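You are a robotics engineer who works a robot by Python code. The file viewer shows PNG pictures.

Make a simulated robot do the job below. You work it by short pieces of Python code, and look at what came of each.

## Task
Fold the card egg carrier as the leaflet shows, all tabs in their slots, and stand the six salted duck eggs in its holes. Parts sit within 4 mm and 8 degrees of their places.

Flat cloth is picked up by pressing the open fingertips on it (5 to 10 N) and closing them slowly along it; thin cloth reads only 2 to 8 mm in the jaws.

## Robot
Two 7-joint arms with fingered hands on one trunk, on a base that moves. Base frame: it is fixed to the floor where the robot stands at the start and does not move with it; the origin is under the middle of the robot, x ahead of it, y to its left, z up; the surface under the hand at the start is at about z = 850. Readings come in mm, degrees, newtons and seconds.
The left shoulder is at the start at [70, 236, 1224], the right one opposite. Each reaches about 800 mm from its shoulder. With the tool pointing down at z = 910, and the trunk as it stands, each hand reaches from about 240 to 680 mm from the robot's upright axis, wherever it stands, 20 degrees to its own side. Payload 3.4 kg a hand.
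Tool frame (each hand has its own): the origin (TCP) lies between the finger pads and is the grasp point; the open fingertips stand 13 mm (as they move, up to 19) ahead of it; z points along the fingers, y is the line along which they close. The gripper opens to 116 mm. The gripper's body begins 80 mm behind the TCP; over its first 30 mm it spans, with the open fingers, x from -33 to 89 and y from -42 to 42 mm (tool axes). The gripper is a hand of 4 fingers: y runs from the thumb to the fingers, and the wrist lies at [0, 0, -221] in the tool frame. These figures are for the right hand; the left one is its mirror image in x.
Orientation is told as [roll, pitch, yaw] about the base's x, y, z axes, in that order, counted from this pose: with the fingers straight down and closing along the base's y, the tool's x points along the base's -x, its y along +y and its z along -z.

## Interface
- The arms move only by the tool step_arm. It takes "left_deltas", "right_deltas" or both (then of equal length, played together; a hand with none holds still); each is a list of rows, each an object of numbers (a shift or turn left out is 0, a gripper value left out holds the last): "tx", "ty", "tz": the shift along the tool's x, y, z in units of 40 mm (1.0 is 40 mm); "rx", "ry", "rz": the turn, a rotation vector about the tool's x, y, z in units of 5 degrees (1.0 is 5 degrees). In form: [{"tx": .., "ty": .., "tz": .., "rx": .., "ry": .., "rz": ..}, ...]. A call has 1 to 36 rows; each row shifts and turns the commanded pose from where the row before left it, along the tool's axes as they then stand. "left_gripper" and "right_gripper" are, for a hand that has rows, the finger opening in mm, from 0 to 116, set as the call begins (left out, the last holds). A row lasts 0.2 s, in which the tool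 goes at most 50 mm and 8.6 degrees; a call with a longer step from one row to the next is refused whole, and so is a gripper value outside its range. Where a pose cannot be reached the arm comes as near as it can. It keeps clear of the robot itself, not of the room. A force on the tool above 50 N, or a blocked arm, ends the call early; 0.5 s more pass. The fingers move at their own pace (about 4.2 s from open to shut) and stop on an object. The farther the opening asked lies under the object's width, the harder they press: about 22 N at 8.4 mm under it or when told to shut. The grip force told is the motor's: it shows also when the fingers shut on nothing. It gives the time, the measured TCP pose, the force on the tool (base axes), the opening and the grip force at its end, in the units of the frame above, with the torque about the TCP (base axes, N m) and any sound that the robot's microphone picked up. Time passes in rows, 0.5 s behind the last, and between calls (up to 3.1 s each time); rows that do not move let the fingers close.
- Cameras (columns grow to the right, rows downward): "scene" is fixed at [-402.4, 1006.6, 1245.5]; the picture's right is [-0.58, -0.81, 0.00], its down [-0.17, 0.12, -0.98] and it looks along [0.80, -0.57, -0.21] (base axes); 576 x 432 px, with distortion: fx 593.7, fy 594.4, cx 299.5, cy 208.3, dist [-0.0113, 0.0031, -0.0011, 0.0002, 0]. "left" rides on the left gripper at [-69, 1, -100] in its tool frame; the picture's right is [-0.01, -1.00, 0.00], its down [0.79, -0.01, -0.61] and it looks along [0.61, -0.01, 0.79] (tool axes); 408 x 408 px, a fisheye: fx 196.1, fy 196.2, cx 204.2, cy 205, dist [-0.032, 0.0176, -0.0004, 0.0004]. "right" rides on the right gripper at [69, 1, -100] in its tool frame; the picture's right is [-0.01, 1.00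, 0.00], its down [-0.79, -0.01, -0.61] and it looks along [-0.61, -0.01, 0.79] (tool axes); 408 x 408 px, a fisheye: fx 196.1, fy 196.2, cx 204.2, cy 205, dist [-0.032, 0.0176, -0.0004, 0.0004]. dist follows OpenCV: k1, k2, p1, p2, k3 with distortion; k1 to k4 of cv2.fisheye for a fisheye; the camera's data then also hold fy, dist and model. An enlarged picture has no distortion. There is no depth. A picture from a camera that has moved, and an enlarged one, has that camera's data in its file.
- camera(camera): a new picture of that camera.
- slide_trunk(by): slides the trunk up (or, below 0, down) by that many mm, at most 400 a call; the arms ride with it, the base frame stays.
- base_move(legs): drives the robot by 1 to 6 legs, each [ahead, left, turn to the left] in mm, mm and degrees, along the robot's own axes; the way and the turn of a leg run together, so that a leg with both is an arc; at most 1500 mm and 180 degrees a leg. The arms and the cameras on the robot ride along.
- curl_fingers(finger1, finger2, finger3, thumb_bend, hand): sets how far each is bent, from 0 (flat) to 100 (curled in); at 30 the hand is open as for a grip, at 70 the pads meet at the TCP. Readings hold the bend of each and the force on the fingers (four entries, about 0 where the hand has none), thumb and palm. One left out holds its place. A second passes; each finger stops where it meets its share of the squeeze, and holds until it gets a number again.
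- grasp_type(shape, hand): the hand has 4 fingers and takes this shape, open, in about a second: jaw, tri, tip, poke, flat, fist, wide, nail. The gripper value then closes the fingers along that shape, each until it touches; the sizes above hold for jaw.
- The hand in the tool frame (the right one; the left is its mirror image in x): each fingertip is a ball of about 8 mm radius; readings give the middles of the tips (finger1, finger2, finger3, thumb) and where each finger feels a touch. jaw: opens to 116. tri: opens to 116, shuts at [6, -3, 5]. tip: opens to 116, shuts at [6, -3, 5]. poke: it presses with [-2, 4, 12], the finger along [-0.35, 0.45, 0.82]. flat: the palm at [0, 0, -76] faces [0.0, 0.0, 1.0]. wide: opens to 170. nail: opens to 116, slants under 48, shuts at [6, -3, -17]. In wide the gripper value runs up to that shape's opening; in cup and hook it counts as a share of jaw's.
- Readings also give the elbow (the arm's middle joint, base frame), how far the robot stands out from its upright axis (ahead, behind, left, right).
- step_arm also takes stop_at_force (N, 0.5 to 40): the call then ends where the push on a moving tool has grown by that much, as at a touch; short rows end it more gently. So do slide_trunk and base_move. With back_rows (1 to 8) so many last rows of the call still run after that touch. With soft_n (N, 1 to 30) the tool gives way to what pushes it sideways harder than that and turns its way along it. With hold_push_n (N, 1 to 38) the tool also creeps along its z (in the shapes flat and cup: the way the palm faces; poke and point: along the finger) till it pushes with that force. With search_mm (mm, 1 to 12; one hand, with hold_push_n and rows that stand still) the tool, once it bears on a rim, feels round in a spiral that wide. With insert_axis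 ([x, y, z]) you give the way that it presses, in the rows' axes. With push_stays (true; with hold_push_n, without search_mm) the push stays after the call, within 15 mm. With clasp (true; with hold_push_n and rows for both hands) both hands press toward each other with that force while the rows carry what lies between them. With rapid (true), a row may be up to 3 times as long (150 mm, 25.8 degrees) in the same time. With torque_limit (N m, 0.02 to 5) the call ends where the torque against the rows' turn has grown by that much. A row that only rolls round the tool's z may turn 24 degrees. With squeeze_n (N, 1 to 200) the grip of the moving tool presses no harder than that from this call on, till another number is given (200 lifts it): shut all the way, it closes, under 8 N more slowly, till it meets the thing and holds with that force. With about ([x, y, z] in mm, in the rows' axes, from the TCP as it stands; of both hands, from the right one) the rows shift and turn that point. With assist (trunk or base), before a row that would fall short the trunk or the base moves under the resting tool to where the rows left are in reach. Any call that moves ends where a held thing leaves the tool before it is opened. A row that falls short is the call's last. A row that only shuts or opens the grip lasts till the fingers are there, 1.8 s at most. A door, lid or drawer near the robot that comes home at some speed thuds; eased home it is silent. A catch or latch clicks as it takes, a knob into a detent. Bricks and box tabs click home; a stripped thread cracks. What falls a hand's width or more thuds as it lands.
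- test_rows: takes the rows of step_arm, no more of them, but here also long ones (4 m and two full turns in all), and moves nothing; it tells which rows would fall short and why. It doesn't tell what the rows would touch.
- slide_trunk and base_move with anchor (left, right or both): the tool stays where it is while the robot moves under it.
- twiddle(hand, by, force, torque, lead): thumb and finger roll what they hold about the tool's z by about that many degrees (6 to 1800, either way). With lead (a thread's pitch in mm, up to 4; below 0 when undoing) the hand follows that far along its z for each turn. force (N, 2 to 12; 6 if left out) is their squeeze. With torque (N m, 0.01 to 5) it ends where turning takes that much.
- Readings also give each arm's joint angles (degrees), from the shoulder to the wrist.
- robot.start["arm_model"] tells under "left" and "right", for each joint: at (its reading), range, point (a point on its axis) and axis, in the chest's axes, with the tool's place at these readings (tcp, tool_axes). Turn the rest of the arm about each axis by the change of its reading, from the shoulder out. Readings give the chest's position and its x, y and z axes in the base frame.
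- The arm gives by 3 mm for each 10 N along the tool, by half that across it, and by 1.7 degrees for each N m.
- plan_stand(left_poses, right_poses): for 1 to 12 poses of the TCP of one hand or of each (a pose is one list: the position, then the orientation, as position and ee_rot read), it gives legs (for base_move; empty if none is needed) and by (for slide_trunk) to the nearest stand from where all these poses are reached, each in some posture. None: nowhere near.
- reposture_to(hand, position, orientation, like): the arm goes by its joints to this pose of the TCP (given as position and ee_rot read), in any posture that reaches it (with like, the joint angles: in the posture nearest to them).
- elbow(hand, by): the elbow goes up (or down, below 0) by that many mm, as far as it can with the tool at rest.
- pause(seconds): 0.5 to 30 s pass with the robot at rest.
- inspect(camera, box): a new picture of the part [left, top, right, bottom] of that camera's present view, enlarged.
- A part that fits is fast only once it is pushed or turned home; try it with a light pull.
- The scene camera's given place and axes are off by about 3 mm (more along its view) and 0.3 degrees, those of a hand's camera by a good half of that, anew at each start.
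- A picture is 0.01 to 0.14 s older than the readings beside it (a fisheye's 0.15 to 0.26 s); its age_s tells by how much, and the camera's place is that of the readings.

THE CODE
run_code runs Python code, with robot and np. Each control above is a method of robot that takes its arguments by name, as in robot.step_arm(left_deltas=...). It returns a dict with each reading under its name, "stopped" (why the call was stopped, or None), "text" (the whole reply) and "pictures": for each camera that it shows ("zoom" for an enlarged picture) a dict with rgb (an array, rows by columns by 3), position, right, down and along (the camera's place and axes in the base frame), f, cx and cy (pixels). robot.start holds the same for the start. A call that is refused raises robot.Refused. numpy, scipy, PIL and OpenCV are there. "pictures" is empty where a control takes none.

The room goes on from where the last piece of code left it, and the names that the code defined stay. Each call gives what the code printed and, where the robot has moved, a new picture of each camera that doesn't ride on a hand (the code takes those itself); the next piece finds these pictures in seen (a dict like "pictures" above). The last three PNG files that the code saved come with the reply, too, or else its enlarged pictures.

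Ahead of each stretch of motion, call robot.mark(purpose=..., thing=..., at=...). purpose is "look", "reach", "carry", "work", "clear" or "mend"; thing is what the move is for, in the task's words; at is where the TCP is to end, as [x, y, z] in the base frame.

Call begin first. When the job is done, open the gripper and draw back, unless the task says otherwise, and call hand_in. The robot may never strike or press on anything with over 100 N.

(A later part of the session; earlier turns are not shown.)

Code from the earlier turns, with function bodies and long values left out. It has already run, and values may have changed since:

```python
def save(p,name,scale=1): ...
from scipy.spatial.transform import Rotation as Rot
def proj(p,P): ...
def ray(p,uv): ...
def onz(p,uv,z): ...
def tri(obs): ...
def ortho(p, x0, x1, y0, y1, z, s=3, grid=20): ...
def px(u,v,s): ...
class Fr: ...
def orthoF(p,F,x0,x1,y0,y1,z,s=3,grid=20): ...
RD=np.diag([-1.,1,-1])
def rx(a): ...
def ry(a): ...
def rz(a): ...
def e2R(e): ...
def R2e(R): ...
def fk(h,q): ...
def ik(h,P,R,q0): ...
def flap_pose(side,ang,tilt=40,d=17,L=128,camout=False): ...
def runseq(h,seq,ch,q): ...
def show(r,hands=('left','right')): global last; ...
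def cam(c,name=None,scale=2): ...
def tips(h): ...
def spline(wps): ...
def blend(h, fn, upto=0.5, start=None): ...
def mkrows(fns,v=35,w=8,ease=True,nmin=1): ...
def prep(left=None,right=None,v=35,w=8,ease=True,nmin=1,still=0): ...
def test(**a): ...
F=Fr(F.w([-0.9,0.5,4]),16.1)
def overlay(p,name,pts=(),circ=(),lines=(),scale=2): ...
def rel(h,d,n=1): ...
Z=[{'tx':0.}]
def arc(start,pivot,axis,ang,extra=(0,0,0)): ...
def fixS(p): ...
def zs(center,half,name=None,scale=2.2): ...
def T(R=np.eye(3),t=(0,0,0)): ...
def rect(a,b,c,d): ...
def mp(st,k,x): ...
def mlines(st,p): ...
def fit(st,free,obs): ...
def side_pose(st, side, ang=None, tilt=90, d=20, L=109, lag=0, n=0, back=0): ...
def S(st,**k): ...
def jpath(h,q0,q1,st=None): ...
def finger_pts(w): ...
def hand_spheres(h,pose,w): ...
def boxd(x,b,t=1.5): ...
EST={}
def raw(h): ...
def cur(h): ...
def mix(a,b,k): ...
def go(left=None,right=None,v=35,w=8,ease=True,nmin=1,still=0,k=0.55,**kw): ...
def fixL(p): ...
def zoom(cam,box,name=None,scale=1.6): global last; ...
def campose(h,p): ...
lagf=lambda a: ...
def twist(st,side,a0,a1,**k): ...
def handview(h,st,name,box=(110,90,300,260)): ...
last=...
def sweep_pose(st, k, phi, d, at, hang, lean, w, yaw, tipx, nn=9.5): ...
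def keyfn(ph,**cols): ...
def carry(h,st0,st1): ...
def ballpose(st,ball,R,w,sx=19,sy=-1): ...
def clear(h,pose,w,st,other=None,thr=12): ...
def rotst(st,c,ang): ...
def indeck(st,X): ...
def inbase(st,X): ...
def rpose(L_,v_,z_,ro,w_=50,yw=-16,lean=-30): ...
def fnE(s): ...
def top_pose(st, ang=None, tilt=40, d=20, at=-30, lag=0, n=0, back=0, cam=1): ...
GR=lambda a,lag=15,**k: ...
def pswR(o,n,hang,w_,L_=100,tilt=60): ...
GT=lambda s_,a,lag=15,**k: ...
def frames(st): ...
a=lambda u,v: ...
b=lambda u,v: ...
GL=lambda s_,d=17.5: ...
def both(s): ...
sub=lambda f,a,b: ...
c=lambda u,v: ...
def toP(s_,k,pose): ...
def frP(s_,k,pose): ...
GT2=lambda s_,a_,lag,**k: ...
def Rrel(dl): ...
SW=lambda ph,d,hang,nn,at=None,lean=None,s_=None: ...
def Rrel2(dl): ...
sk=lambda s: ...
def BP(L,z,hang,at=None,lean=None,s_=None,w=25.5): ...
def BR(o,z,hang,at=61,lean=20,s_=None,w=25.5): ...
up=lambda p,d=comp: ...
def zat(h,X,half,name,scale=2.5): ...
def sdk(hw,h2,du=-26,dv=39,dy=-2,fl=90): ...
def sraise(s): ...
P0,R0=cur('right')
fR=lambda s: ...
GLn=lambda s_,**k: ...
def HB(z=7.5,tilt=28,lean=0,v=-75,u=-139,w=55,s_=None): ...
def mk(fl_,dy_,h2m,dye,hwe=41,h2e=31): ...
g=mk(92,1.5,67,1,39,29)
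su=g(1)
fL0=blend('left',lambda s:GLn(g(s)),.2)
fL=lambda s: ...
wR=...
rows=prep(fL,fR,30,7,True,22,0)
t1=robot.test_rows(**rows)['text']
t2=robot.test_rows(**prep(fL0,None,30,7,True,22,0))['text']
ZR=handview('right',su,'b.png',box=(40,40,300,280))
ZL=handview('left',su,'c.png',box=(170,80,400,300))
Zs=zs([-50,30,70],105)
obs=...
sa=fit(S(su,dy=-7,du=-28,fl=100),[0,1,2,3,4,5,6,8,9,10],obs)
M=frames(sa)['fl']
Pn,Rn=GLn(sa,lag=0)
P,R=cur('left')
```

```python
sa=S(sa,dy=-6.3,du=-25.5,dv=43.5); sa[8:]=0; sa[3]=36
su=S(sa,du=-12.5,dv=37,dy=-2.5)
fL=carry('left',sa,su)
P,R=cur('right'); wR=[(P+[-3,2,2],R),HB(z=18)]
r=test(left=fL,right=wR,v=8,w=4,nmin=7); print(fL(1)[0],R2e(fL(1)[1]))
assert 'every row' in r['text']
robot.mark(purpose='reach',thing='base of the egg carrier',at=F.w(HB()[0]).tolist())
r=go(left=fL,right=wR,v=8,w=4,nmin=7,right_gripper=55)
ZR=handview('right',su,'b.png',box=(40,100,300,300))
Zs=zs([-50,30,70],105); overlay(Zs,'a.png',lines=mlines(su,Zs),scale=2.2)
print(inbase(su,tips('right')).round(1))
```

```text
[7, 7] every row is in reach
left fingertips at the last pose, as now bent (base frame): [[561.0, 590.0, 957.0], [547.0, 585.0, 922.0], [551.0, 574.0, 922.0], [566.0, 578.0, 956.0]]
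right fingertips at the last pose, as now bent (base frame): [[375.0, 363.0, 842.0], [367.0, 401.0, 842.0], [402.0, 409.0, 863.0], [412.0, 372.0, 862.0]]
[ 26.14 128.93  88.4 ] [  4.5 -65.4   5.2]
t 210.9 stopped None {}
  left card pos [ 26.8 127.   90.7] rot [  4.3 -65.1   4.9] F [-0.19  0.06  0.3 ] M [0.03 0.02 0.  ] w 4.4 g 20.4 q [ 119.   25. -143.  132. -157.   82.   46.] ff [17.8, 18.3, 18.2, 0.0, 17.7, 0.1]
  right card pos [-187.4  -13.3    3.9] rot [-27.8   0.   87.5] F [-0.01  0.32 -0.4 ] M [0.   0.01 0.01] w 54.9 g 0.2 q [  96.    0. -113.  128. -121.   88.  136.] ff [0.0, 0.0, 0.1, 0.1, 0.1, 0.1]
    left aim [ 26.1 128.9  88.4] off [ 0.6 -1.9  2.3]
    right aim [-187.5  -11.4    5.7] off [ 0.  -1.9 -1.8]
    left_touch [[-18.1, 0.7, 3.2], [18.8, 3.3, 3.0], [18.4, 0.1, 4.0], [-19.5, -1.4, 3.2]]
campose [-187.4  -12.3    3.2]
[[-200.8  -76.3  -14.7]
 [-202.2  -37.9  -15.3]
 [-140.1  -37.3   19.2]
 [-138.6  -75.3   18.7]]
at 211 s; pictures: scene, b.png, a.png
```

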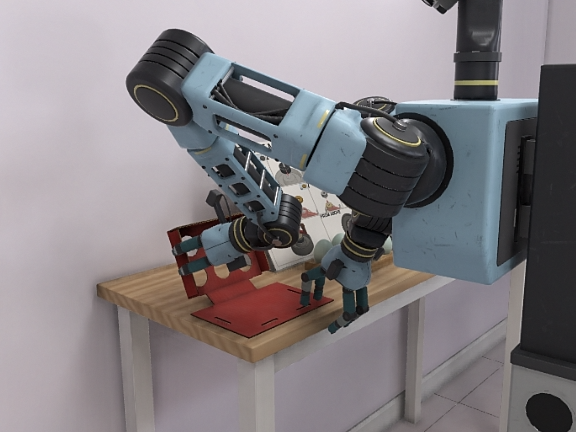

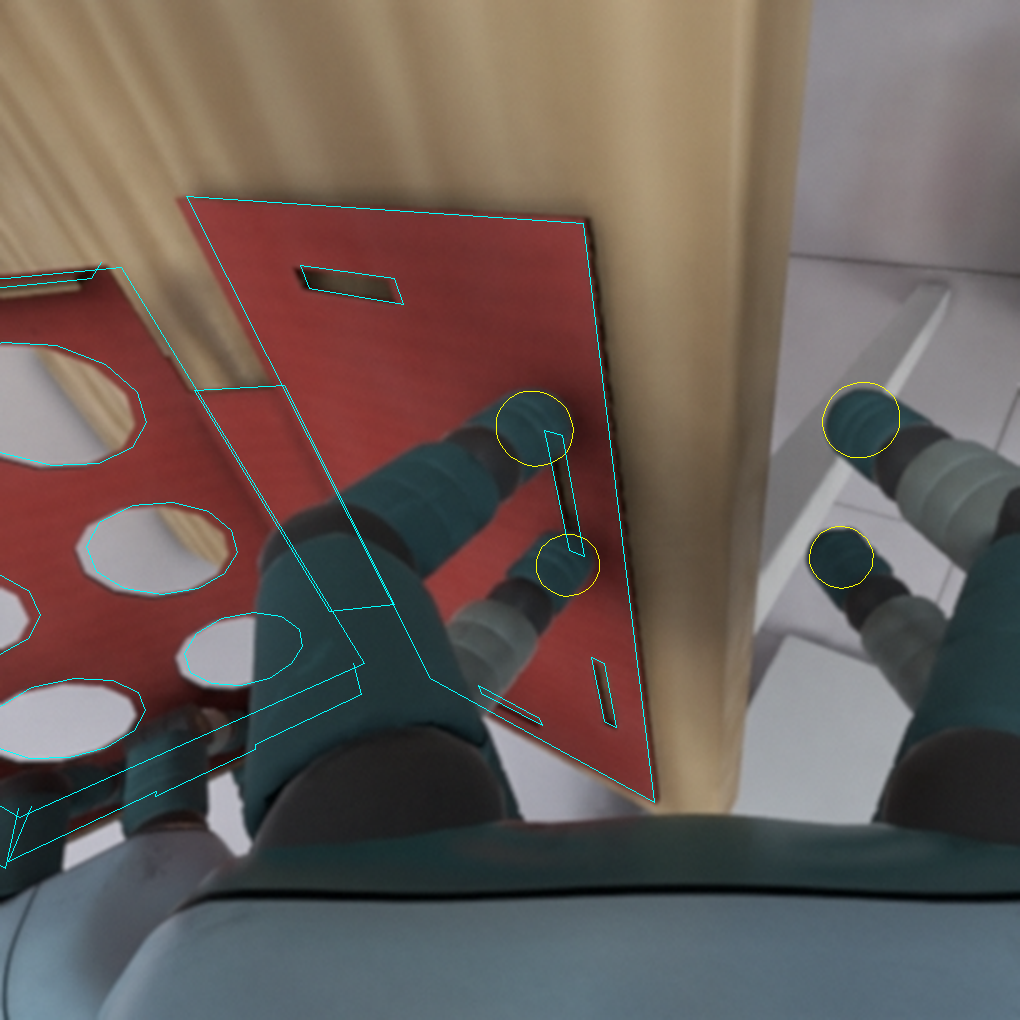

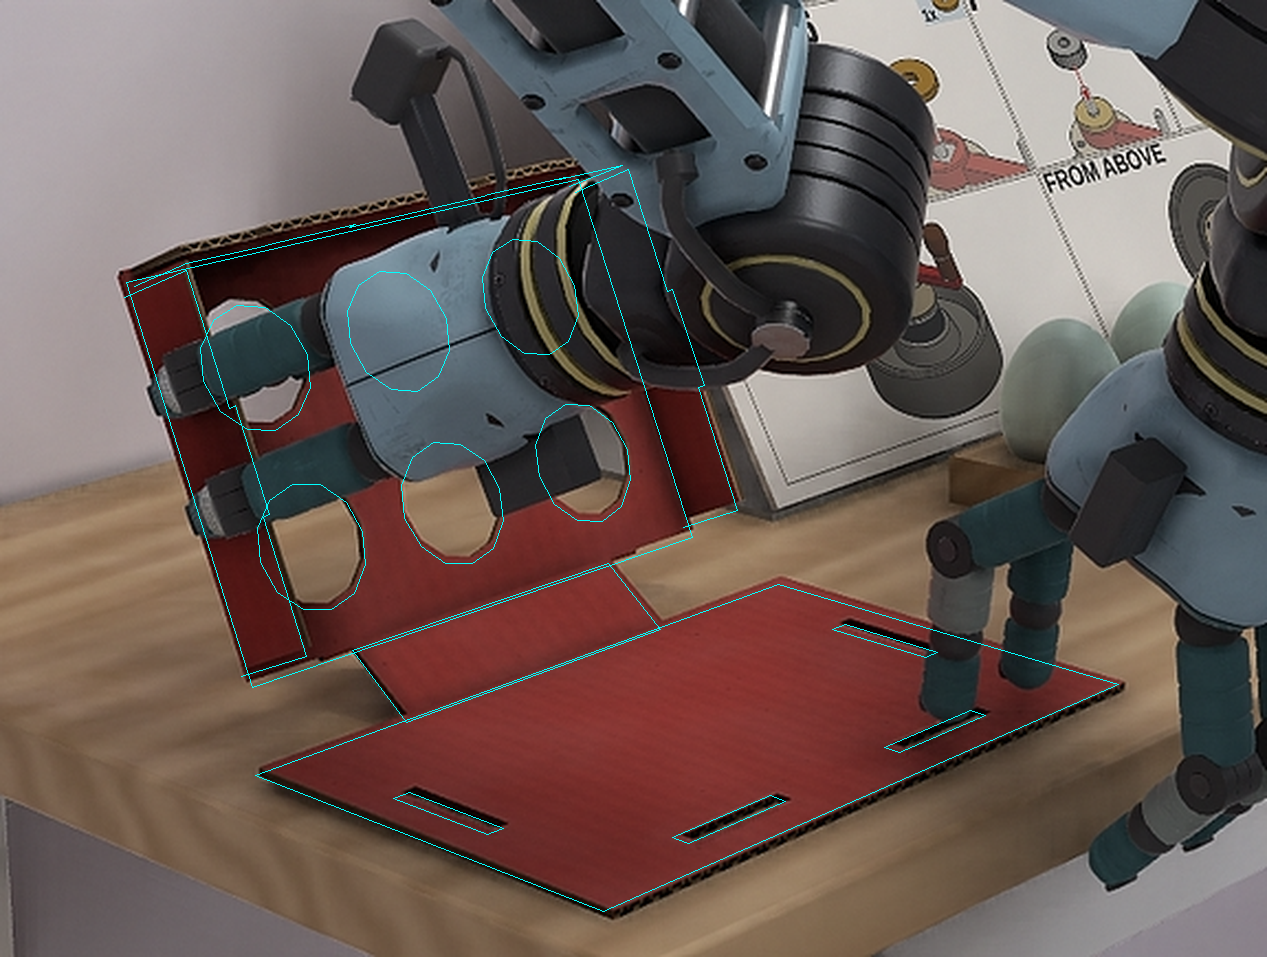

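```python
r=show(robot.step_arm(left_deltas=rel('left',(0,0,-2.5),3),right_deltas=rel('right',(-.5,0,-10.5),3)))
ax=(raw('right')[1].T@np.array([0,0,-1.])).tolist()
r=show(robot.step_arm(right_deltas=Z*4,hold_push_n=20,insert_axis=ax,push_stays=True)); print(r.get('right_touch'),r['right_fingertips'])
EST['right']=raw('right'); EST['left']=mix((EST['left'][0]+[0,0,-2.5],EST['left'][1]),raw('left'),.5)
ZR=handview('right',su,'b.png',box=(20,100,280,320))
ZL=handview('left',su,'c.png',box=(170,80,400,300))
Zs=zs([-50,30,70],105); overlay(Zs,'a.png',lines=mlines(su,Zs),scale=2.2)
print(inbase(su,tips('right')).round(1))
```

```text
t 212.0 stopped None {}
  left card pos [ 25.  127.4  86.8] rot [  4.3 -65.3   5.1] F [0.79 1.65 1.2 ] M [-0.01  0.03  0.  ] w 4.4 g 20.2 q [ 118.   25. -143.  131. -157.   82.   46.] ff [18.1, 18.1, 18.2, 0.0, 17.2, 0.0]
  right card pos [-190.3  -12.7   -5.6] rot [-28.1   0.1  87.6] F [-0.08 -0.29  3.4 ] M [-0.04 -0.12 -0.07] w 55.7 g 0.0 q [  95.   -1. -115.  127. -122.   87.  137.] ff [0.0, 0.0, 1.3, 0.0, 2.4, 0.2]
t 213.4 stopped None {}
  left card pos [ 24.8 127.5  86.6] rot [  4.3 -65.3   5.1] F [0.87 1.21 2.4 ] M [-0.01 -0.03 -0.01] w 4.3 g 20.0 q [ 118.   25. -143.  131. -157.   82.   46.] ff [18.6, 17.9, 18.2, 0.0, 17.2, 0.0]
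  right card pos [-189.   -12.6   -7.4] rot [-29.4   0.   87.6] F [-0.31 -2.51 18.7 ] M [-0.07 -0.71 -0.06] w 52.2 g 1.6 q [  95.   -1. -116.  127. -123.   88.  138.] ff [0.1, 0.0, 8.5, 0.0, 10.2, 0.0]
[None, None, [-18.2, -36.6, 11.9], [18.9, -36.6, 11.8]] [[19.5, 28.1, 4.3], [-19.2, 28.9, 4.4], [-18.9, -37.0, 4.4], [19.4, -37.5, 4.6]]
campose [-189.4  -12.2   -7.2]
campose [ 26.9 127.4  87.4]
[[-196.5  -76.8  -23.4]
 [-197.2  -38.1  -23.9]
 [-139.8  -38.3    8.4]
 [-139.2  -76.6    8.5]]
at 213 s; pictures: scene, b.png, c.png, a.png
```

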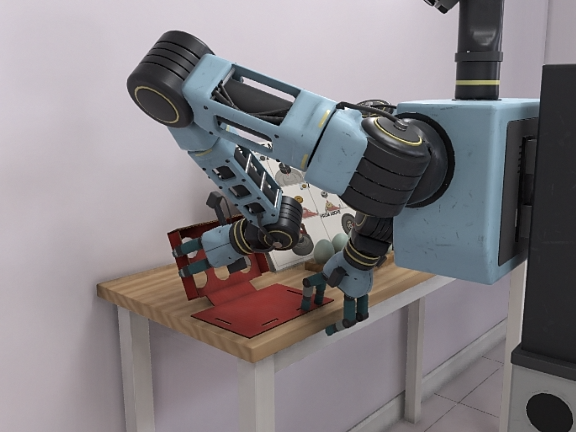

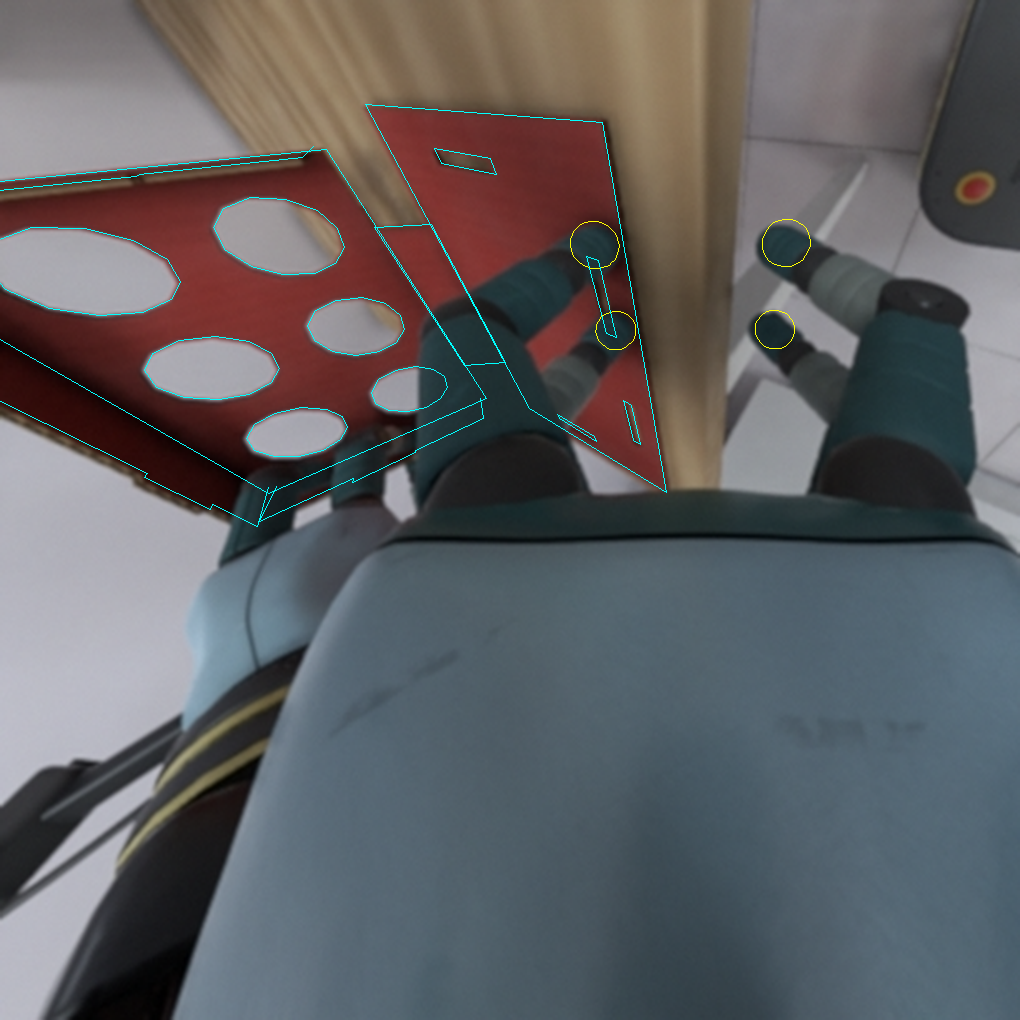

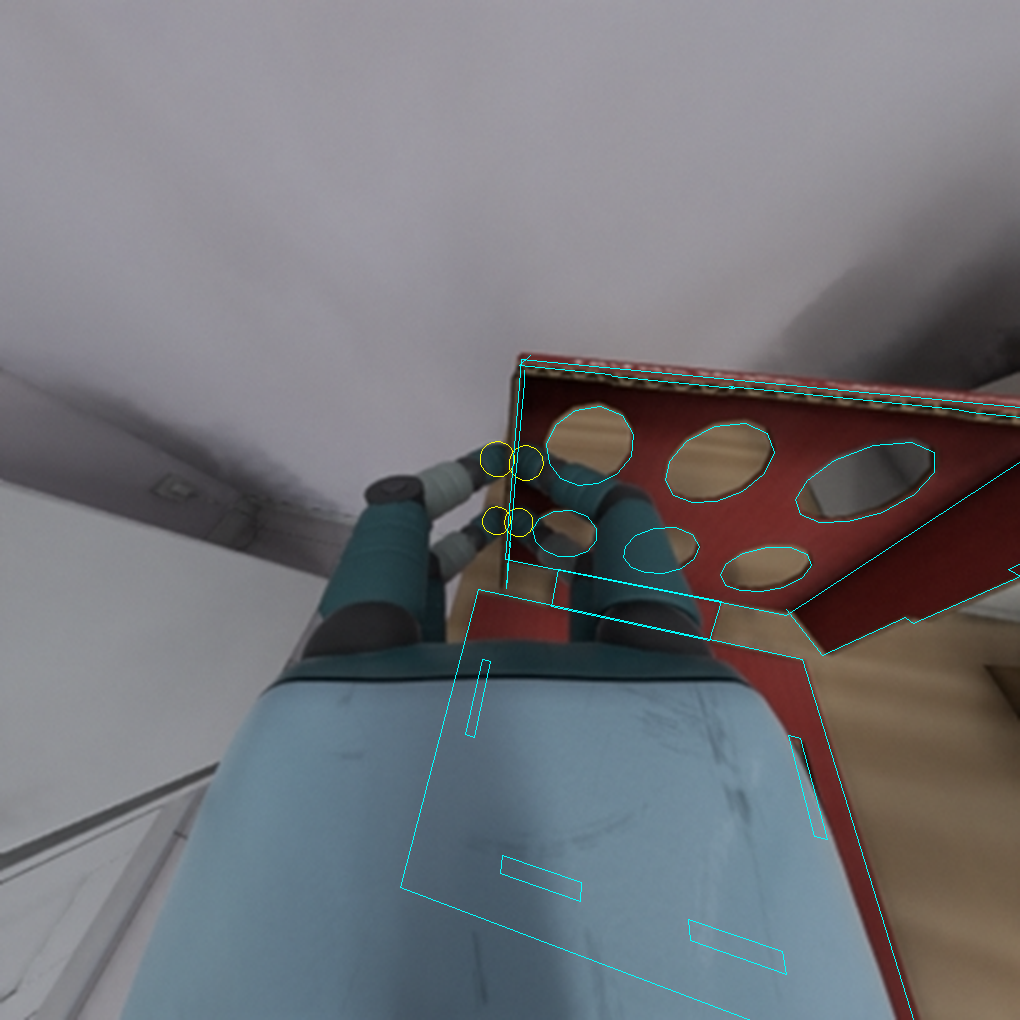

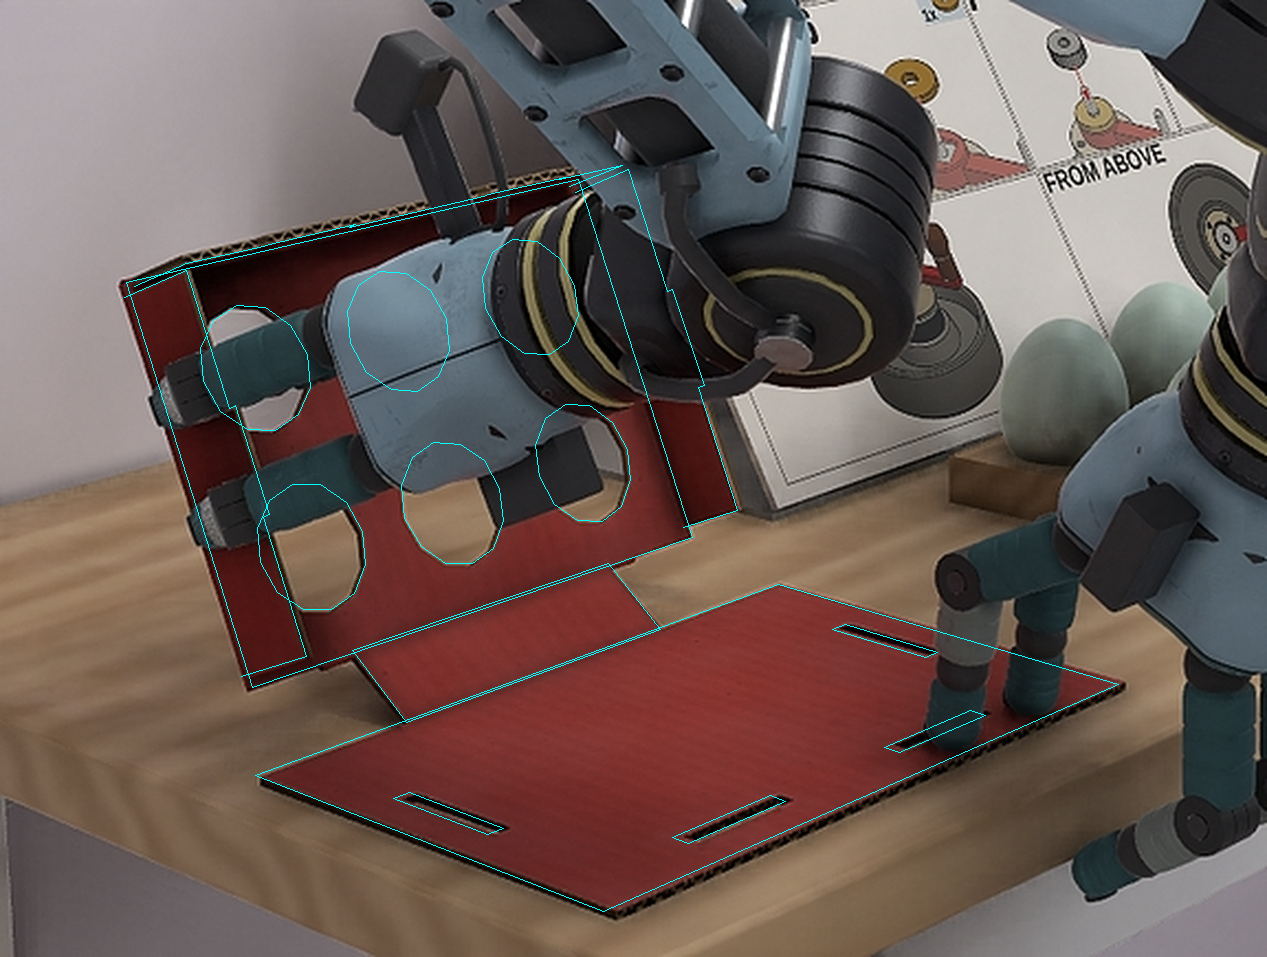

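```python
P,R=cur('left'); nrm=frames(su)['deck'][:3,2]; lat=frames(su)['deck'][:3,1]
robot.mark(purpose='clear',thing='left flap of the egg carrier',at=F.w(P+7*nrm).tolist())
r=show(robot.step_arm(left_deltas=Z*2+rel('left',7*nrm+1.5*lat,3),left_gripper=20)); EST['left']=mix((P+7*nrm+1.5*lat,R),raw('left'),.5)
s_=S(su,fl=88)
ZL=handview('left',s_,'c.png',box=(140,100,300,260))
ZR=handview('right',s_,'b.png',box=(20,100,280,320))
Z4=zat('left',mp(su,'deck',(124,92,20)),34,'a.png')
print(indeck(su,tips('left')).round(1), last['right_fingertips'])
```

```text
t 216.5 stopped None {}
  left card pos [ 20.3 127.6  88.1] rot [  4.3 -65.3   5.1] F [-0.3  0.4 -0.1] M [ 0.02  0.   -0.02] w 20.1 g 0.1 q [ 119.   25. -143.  132. -157.   83.   46.] ff [0.1, 0.0, 0.1, 0.0, 0.1, 0.1]
  right card pos [-189.2  -12.6   -7.7] rot [-29.4  -0.1  87.5] F [-0.79 -1.65 21.9 ] M [-0.07 -0.8  -0.11] w 52.5 g 2.9 q [  95.   -2. -116.  127. -124.   88.  138.] ff [0.0, 0.0, 9.9, 0.0, 11.9, 0.1]
campose [ 21.8 129.8  89.7]
campose [-188.2  -11.5   -8.9]
[[ 85.9 113.1  24.8]
 [ 48.7 110.5  26.6]
 [ 49.9  75.8  19.6]
 [ 87.3  77.5  18. ]] [[19.5, 28.1, 4.3], [-19.2, 28.9, 4.4], [-18.9, -37.0, 4.4], [19.4, -37.5, 4.6]]
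at 216 s; pictures: scene, c.png, b.png, a.png
```

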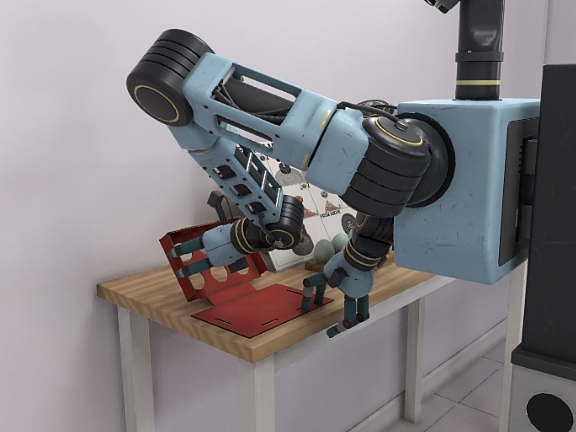

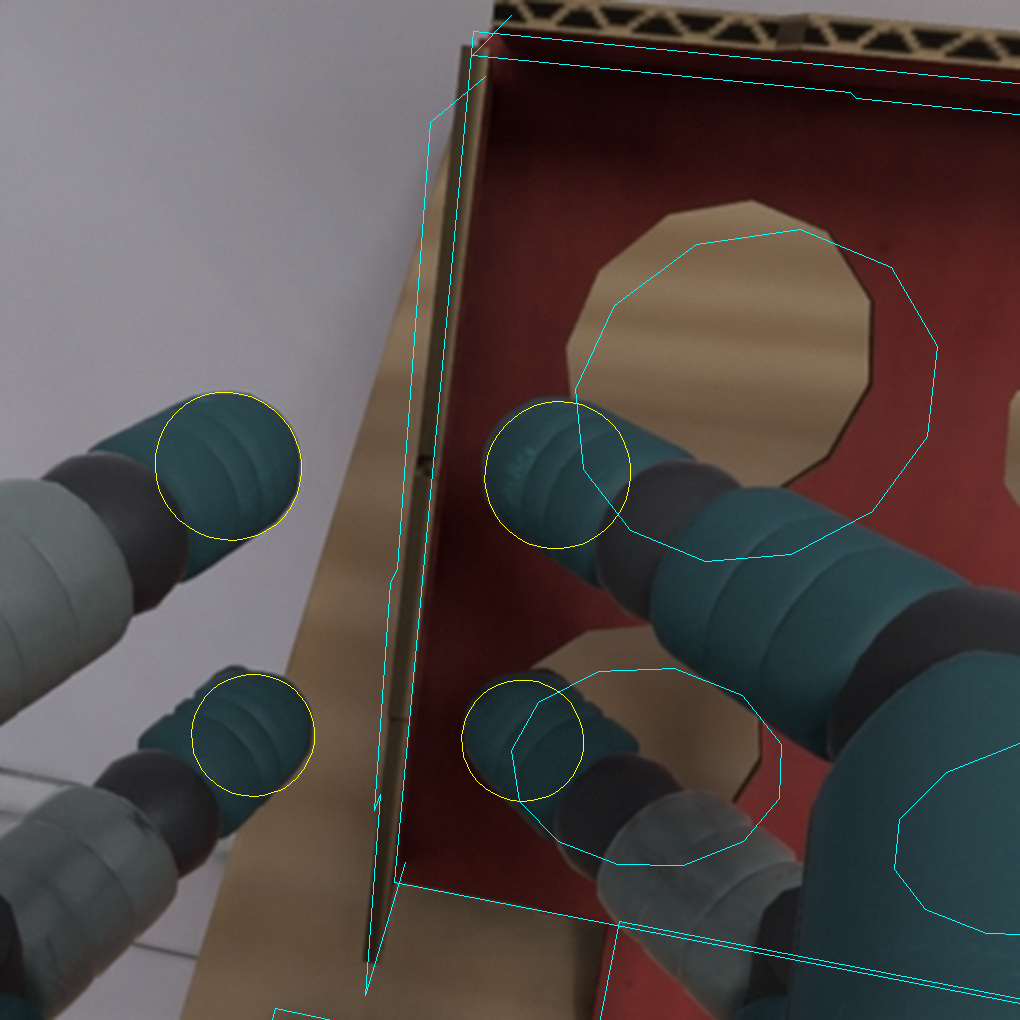

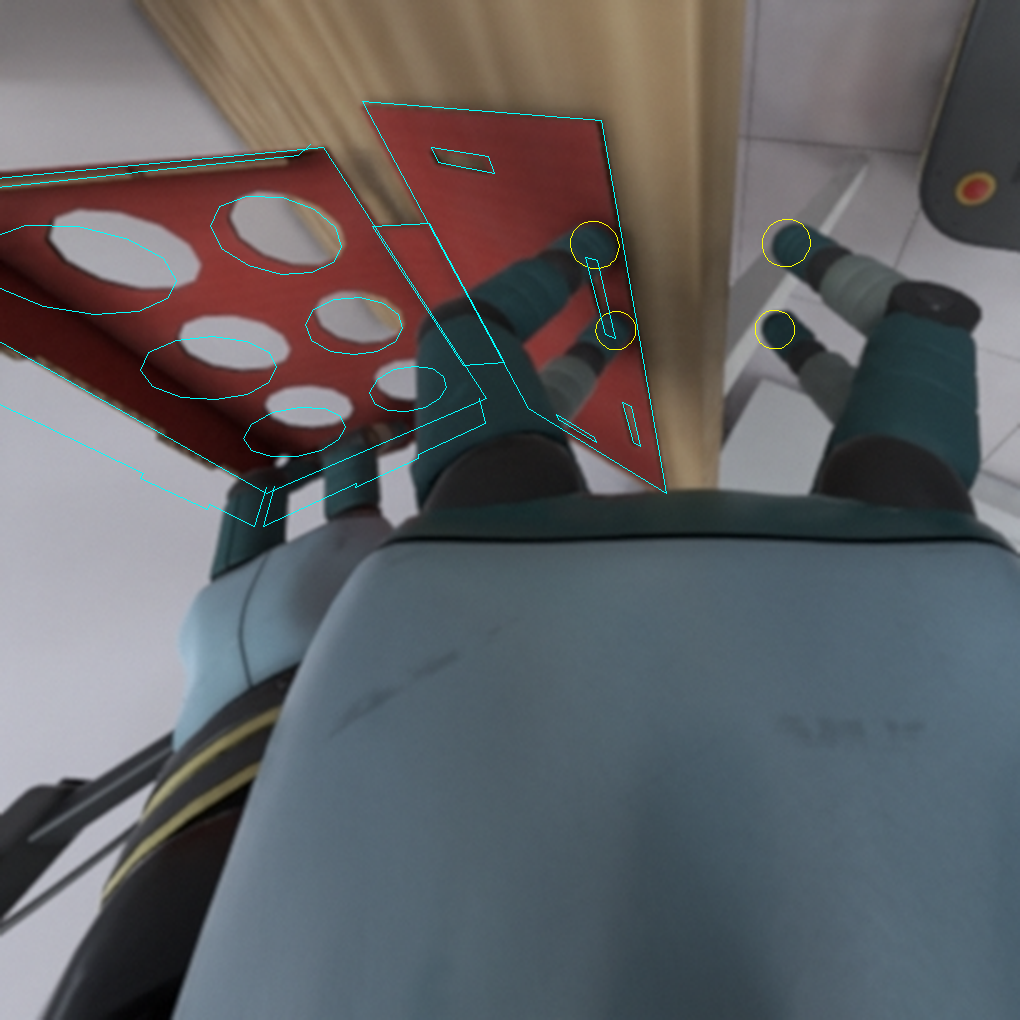

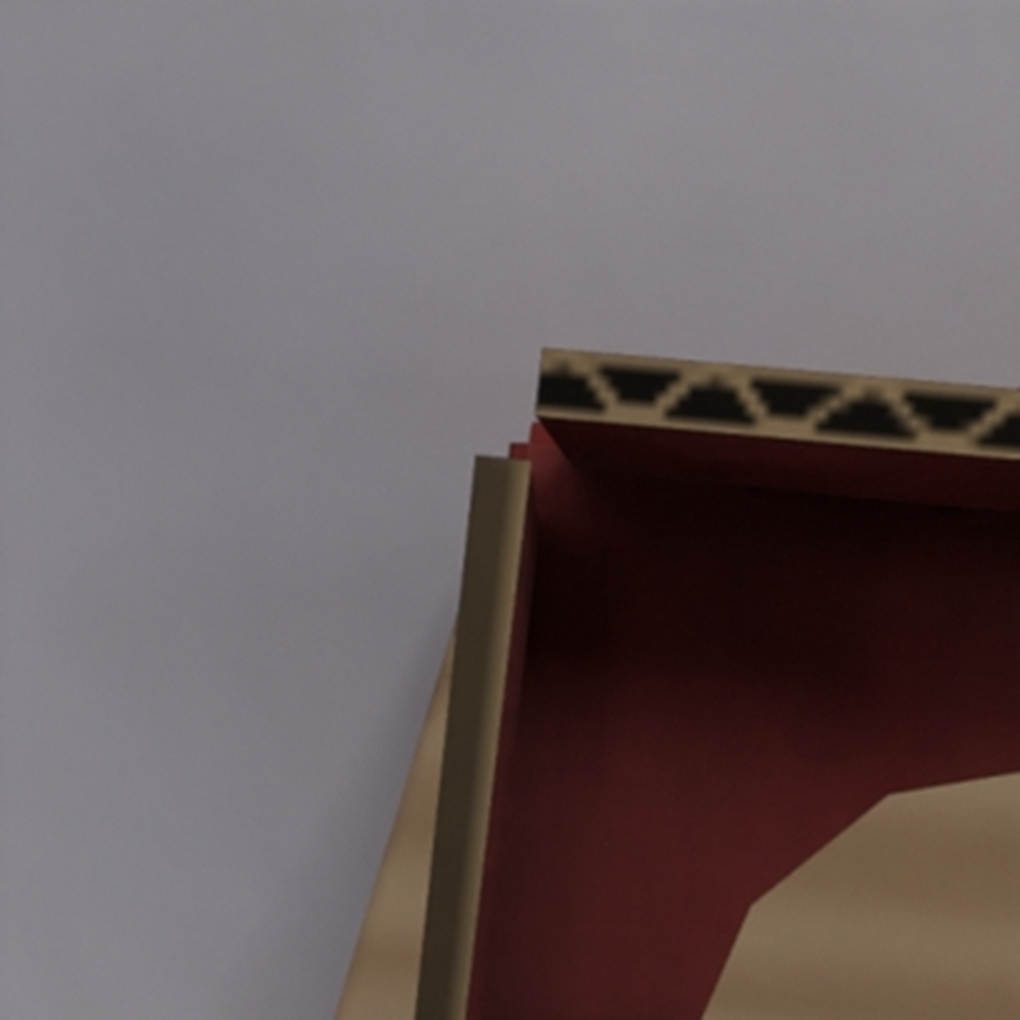

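```python
Zs=zs([-30,30,60],105,'a.png')
obs=[(ZR,'base',(0,-112.5,1.5),c(364,104)),(ZR,'base',(-146,-112.5,1.5),c(601,121)),(ZR,'base',(-146,112.5,1.5),c(664,490)),(ZR,'deck',(35,-58,1.5),c(286,227)),(ZR,'deck',(93,-58,1.5),c(129,248)),(ZR,'deck',(35,0,1.5),c(360,316)),(ZR,'deck',(93,0,1.5),c(236,342)),(ZR,'deck',(93,58,1.5),c(309,407)),
(ZL,'deck',(93,58,1.5),c(718,353)),(ZL,'deck',(0,55,1.5),c(614,925)),(Z4,'ft',(28.4,91.5,1.5),c(536,415)),(Z4,'fl',(124.5,28.4,1.5),c(531,460)),(ZL,'fl',(3.5,28.4,0),c(372,962))]
sb=fit(S(su,h1=32,h2=25,fl=93,ft=90),[0,1,2,3,4],obs)
overlay(Zs,'a.png',lines=mlines(sb,Zs),scale=2.2)
print(indeck(sb,tips('left')).round(1))
Z5=zat('right',mp(sb,'deck',(124,-92,25)),34,'b.png')
Z6=zat('right',mp(sb,'base',(-64,-94.5,0)),34,'c.png')
```

```text
fit [-11.5  36.9  -2.4  33.4  18.8  93.   90.4  90.    0.    0.    0. ] res mm [-1.7 -1.7 -0.9 -0.6  1.   2.5  2.4  2.7 -1.2  2.2  0.7  1.8  0.3  0.5
  1.9 -1.4  1.8  1.4  0.9 -1.6  2.3 -1.3  2.3 -1.3  1.1 -1.2]
[[ 77.5 113.1  46.2]
 [ 40.9 110.6  39.2]
 [ 43.8  75.9  32.8]
 [ 80.5  77.5  40. ]]
Traceback (most recent call last):
  File "code118", line 7, in <module>
    Z5=zat('right',mp(sb,'deck',(124,-92,25)),34,'b.png')
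  File "code106", line 10, in zat
    p=robot.camera(camera=h)['pictures'][h]; c_=proj(p,F.w(X)); return zoom(h,[c_[0]-half,c_[1]-half,c_[0]+half,c_[1]+half],name,scale)
                                                                       ~~~~^^^^^^^^^^^^^^^^^^^^^^^^^^^^^^^^^^^^^^^^^^^^^^^^^^^^^^^^^^^^
  File "code30", line 4, in zoom
    r=robot.inspect(camera=cam,box=[float(b) for b in box]); p=r['pictures']['zoom']
Refused: -65.45554650957462 is not a number from 0 to 408
at 216 s; pictures: a.png
```

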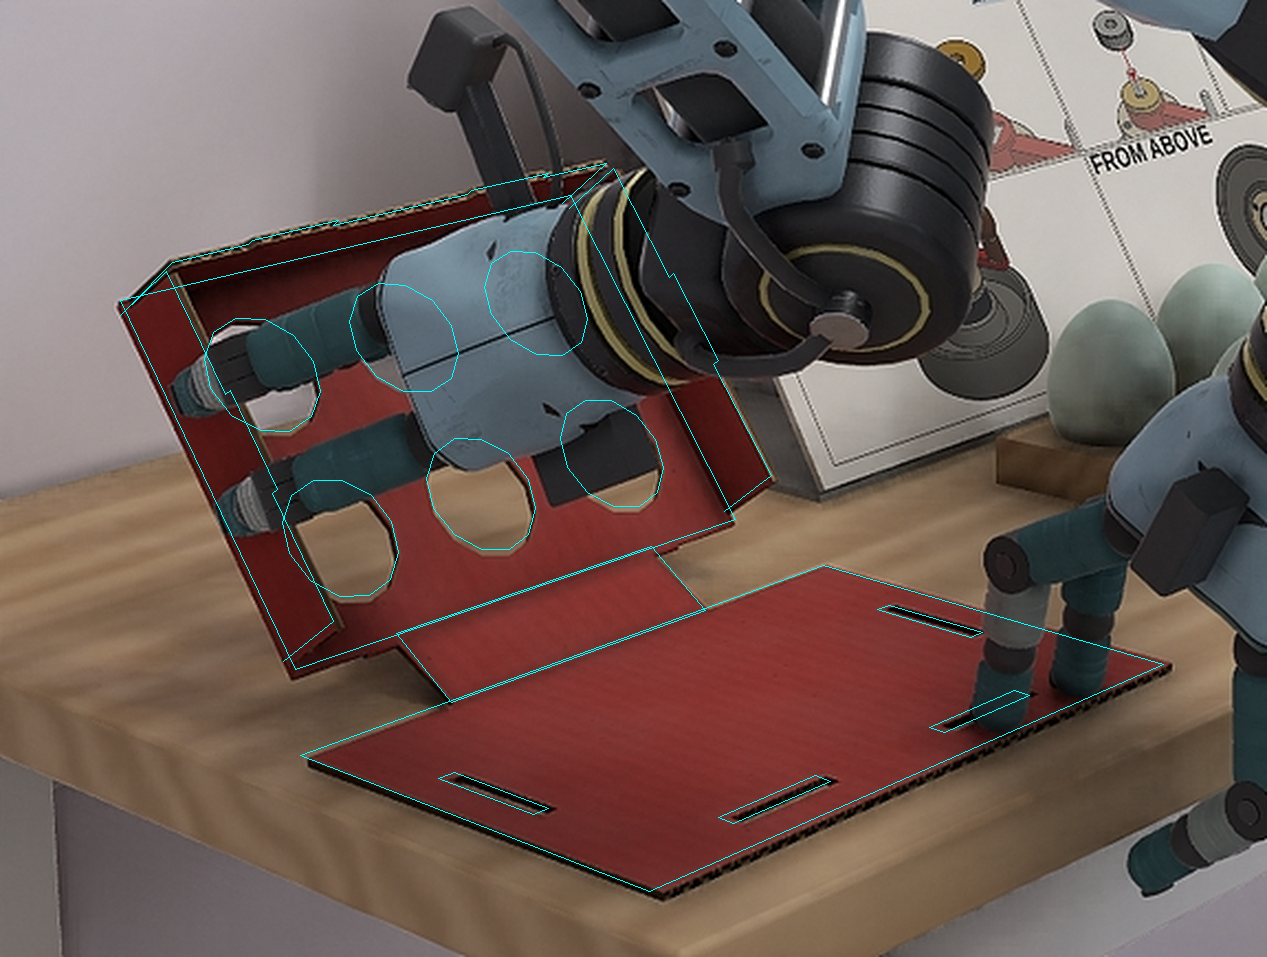

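```python
Md=frames(sb)['deck'][:3,:3]; d_=Md@np.array([8,9.0,-4.])
robot.mark(purpose='work',thing='left flap of the egg carrier',at=F.w(cur('left')[0]+d_).tolist())
P,R=cur('left')
r=show(robot.step_arm(left_deltas=rel('left',Md@np.array([4,2.5,-2.]))+rel('left',Md@np.array([4,3.5,-2.]))+rel('left',Md@np.array([0,2.,0]))+rel('left',Md@np.array([0,1.,0])))); EST['left']=mix((P+d_,R),raw('left'),.5)
Z4=zat('left',mp(sb,'deck',(124,92,25)),34,'a.png')
ZL=handview('left',S(sb,fl=90),'c.png',box=(140,100,300,260))
Z6=zat('right',mp(sb,'base',(-64,-94.5,0)),34,'b.png')
```

```text
t 217.9 stopped None {}
  left card pos [ 29.2 137.7  92.7] rot [  4.3 -65.3   5.1] F [-0.12 -0.07 -0.4 ] M [-0.02 -0.03  0.01] w 20.2 g 0.1 q [ 120.   27. -144.  132. -158.   80.   45.] ff [0.0, 0.0, 0.0, 0.1, 0.0, 0.0]
  right card pos [-189.2  -12.8   -7.7] rot [-29.4  -0.1  87.6] F [-2.26 -2.05 19.3 ] M [-0.1  -0.77 -0.1 ] w 55.4 g 1.0 q [  94.   -2. -116.  127. -124.   88.  138.] ff [0.0, 0.0, 7.6, 0.0, 11.4, 0.0]
campose [ 30.  137.5  95.1]
at 218 s; pictures: scene, a.png, c.png, b.png
```

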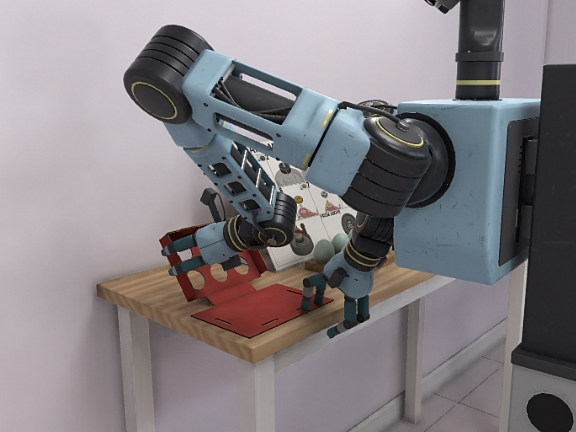

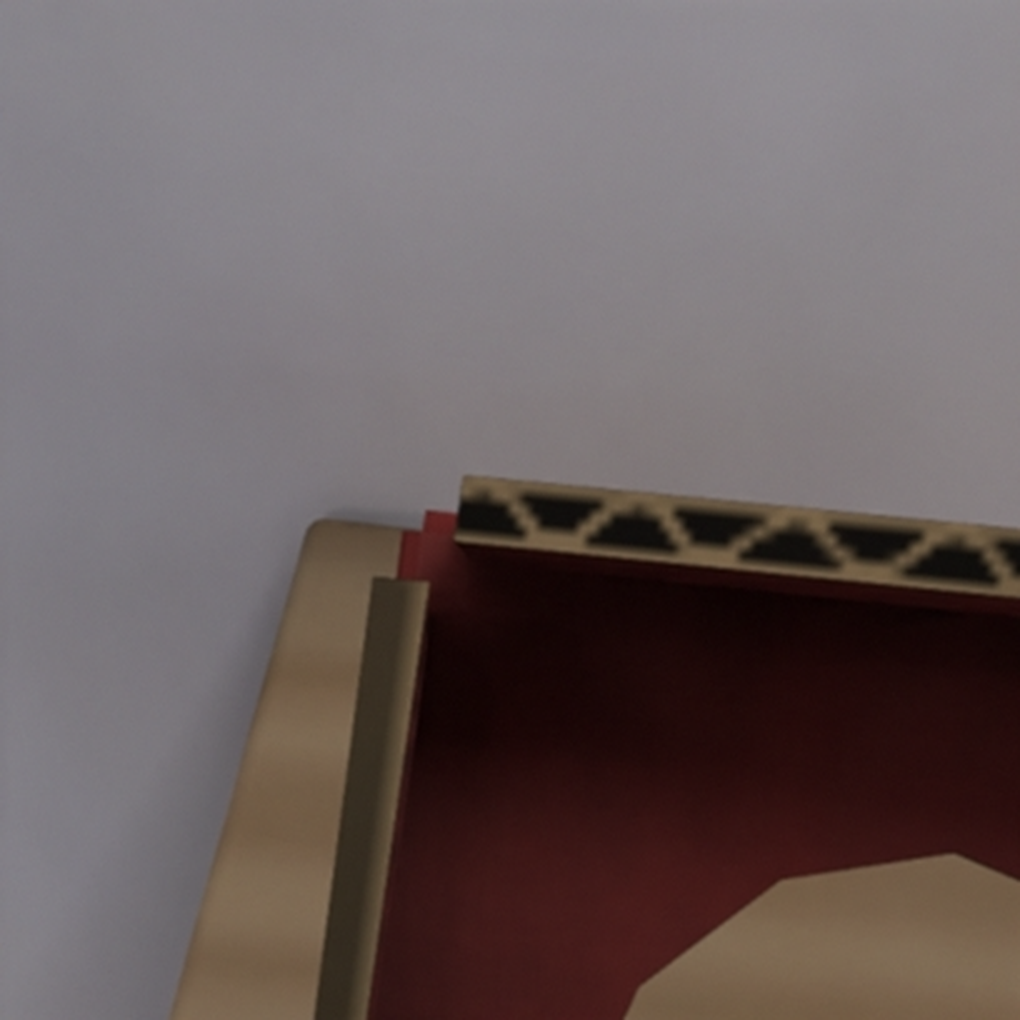

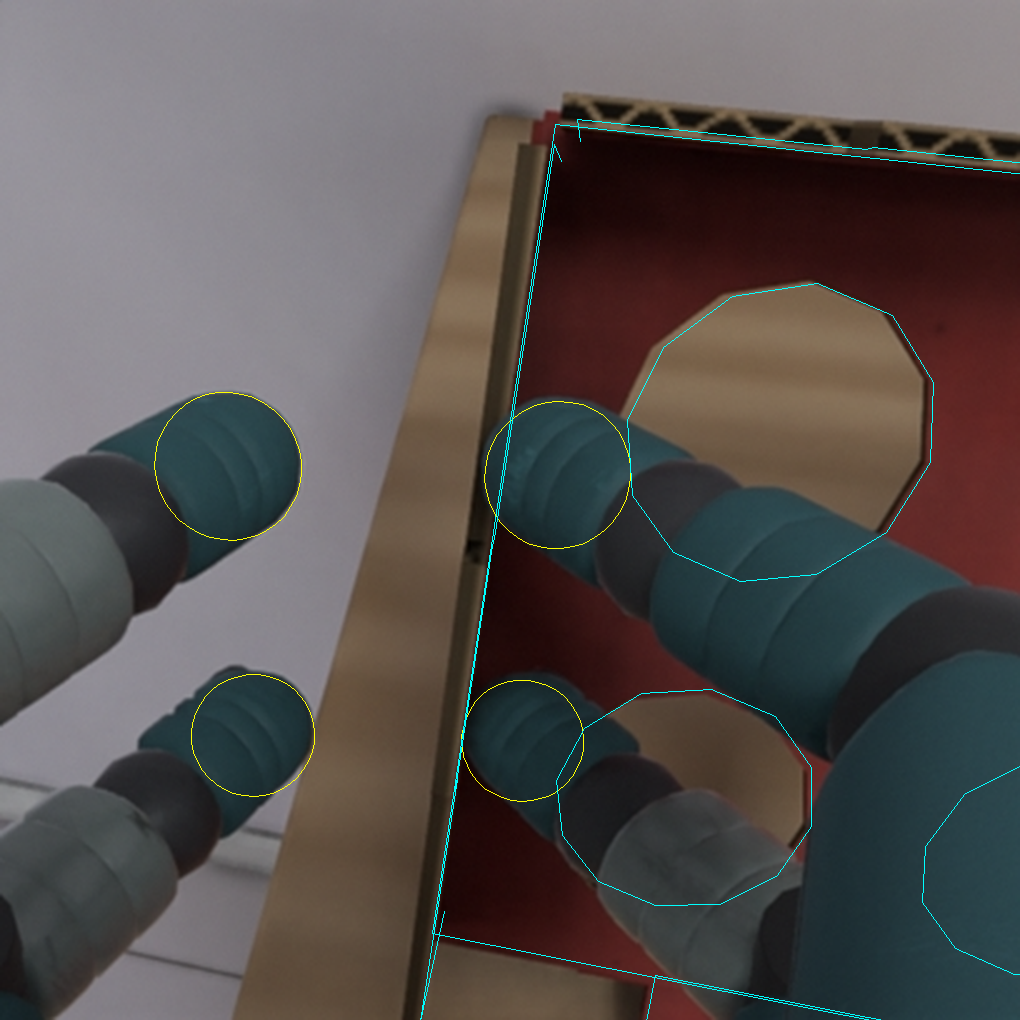

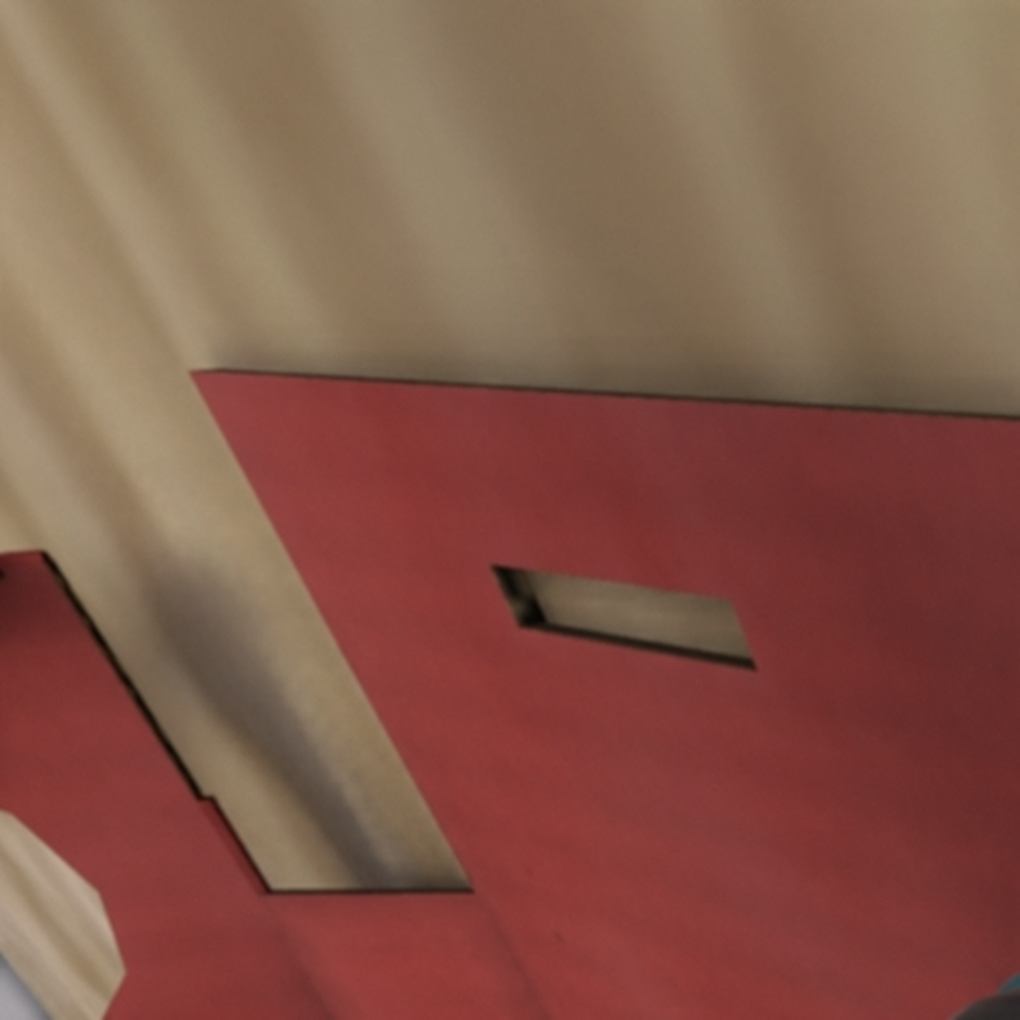

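```python
zw=F.w([0,0,0])[2]
for nm,uv in dict(s1=(491,566),s2=(520,627),s3=(757,669),s4=(733,599),BR=(190,373),wall=(474,892),edge=(1015,419)).items():
    print(nm,inbase(sb,F.l(onz(Z6,c(*uv),zw))).round(1))
zz=mp(sb,'deck',(0,-96,0))[2]; print('deck corner',inbase(sb,F.l(onz(Z6,c(42,551),zw+zz))).round(1),'walltop',inbase(sb,F.l(onz(Z6,c(268,892),zw+zz))).round(1))
# left hand: far finger of the left (lower) pair, y along u, camera to the left
def LP(s_,a_,tilt,w=42,off=9.5,v=27,lean=15):
    R=rz(s_[2])@ry(-tilt)@rx(-lean)@rz(90)@RD
    ball=mp(s_,'deck',(129.5-a_,v,-1.5-off))
    return ball-R@np.array([-19,-(w/2+8),5.]),R
p=LP(sb,3,-12); print(p[0].round(1),p[1].round(2),(p[0]-221*p[1][:,2]).round())
oR=hand_spheres('right',cur('right'),55)
for a_,tilt,off in ((3,-12,9),(0,-12,9),(-3,-10,9),(3,-5,9),(8,-5,9)):
    p=LP(sb,a_,tilt,off=off); print(a_,tilt,clear('left',p,42,sb,oR,thr=25))
```

```text
s1 [-45.  -96.5   1.5]
s2 [-45.  -90.8   1.5]
s3 [-84.5 -91.4   1.5]
s4 [-85.  -97.2   1.5]
BR [  -0.4 -111.1    1.5]
wall [ -0.7 -54.4   1.5]
edge [-127.7 -112.7    1.5]
deck corner [ 18.6 -95.1  16.3] walltop [ 15.7 -56.6  16.3]
[ 73.6  43.2 123.5] [[ 0.01 -0.98 -0.21]
 [-0.97  0.04 -0.25]
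 [ 0.25  0.21 -0.94]] [120.  98. 332.]
3 -12 {'deck': ('f30', 0.7), 'ft': ('f30', 0.5)}
0 -12 {'deck': ('th0', 1.1), 'ft': ('th0', 2.5)}
-3 -10 {'deck': ('th0', 2.1), 'ft': ('th0', 2.9)}
3 -5 {'deck': ('f30', -0.3), 'ft': ('f30', -0.6)}
8 -5 {'deck': ('f30', -3.9), 'ft': ('f30', -2.8)}
at 218 s; pictures: none, as the robot has not moved
```

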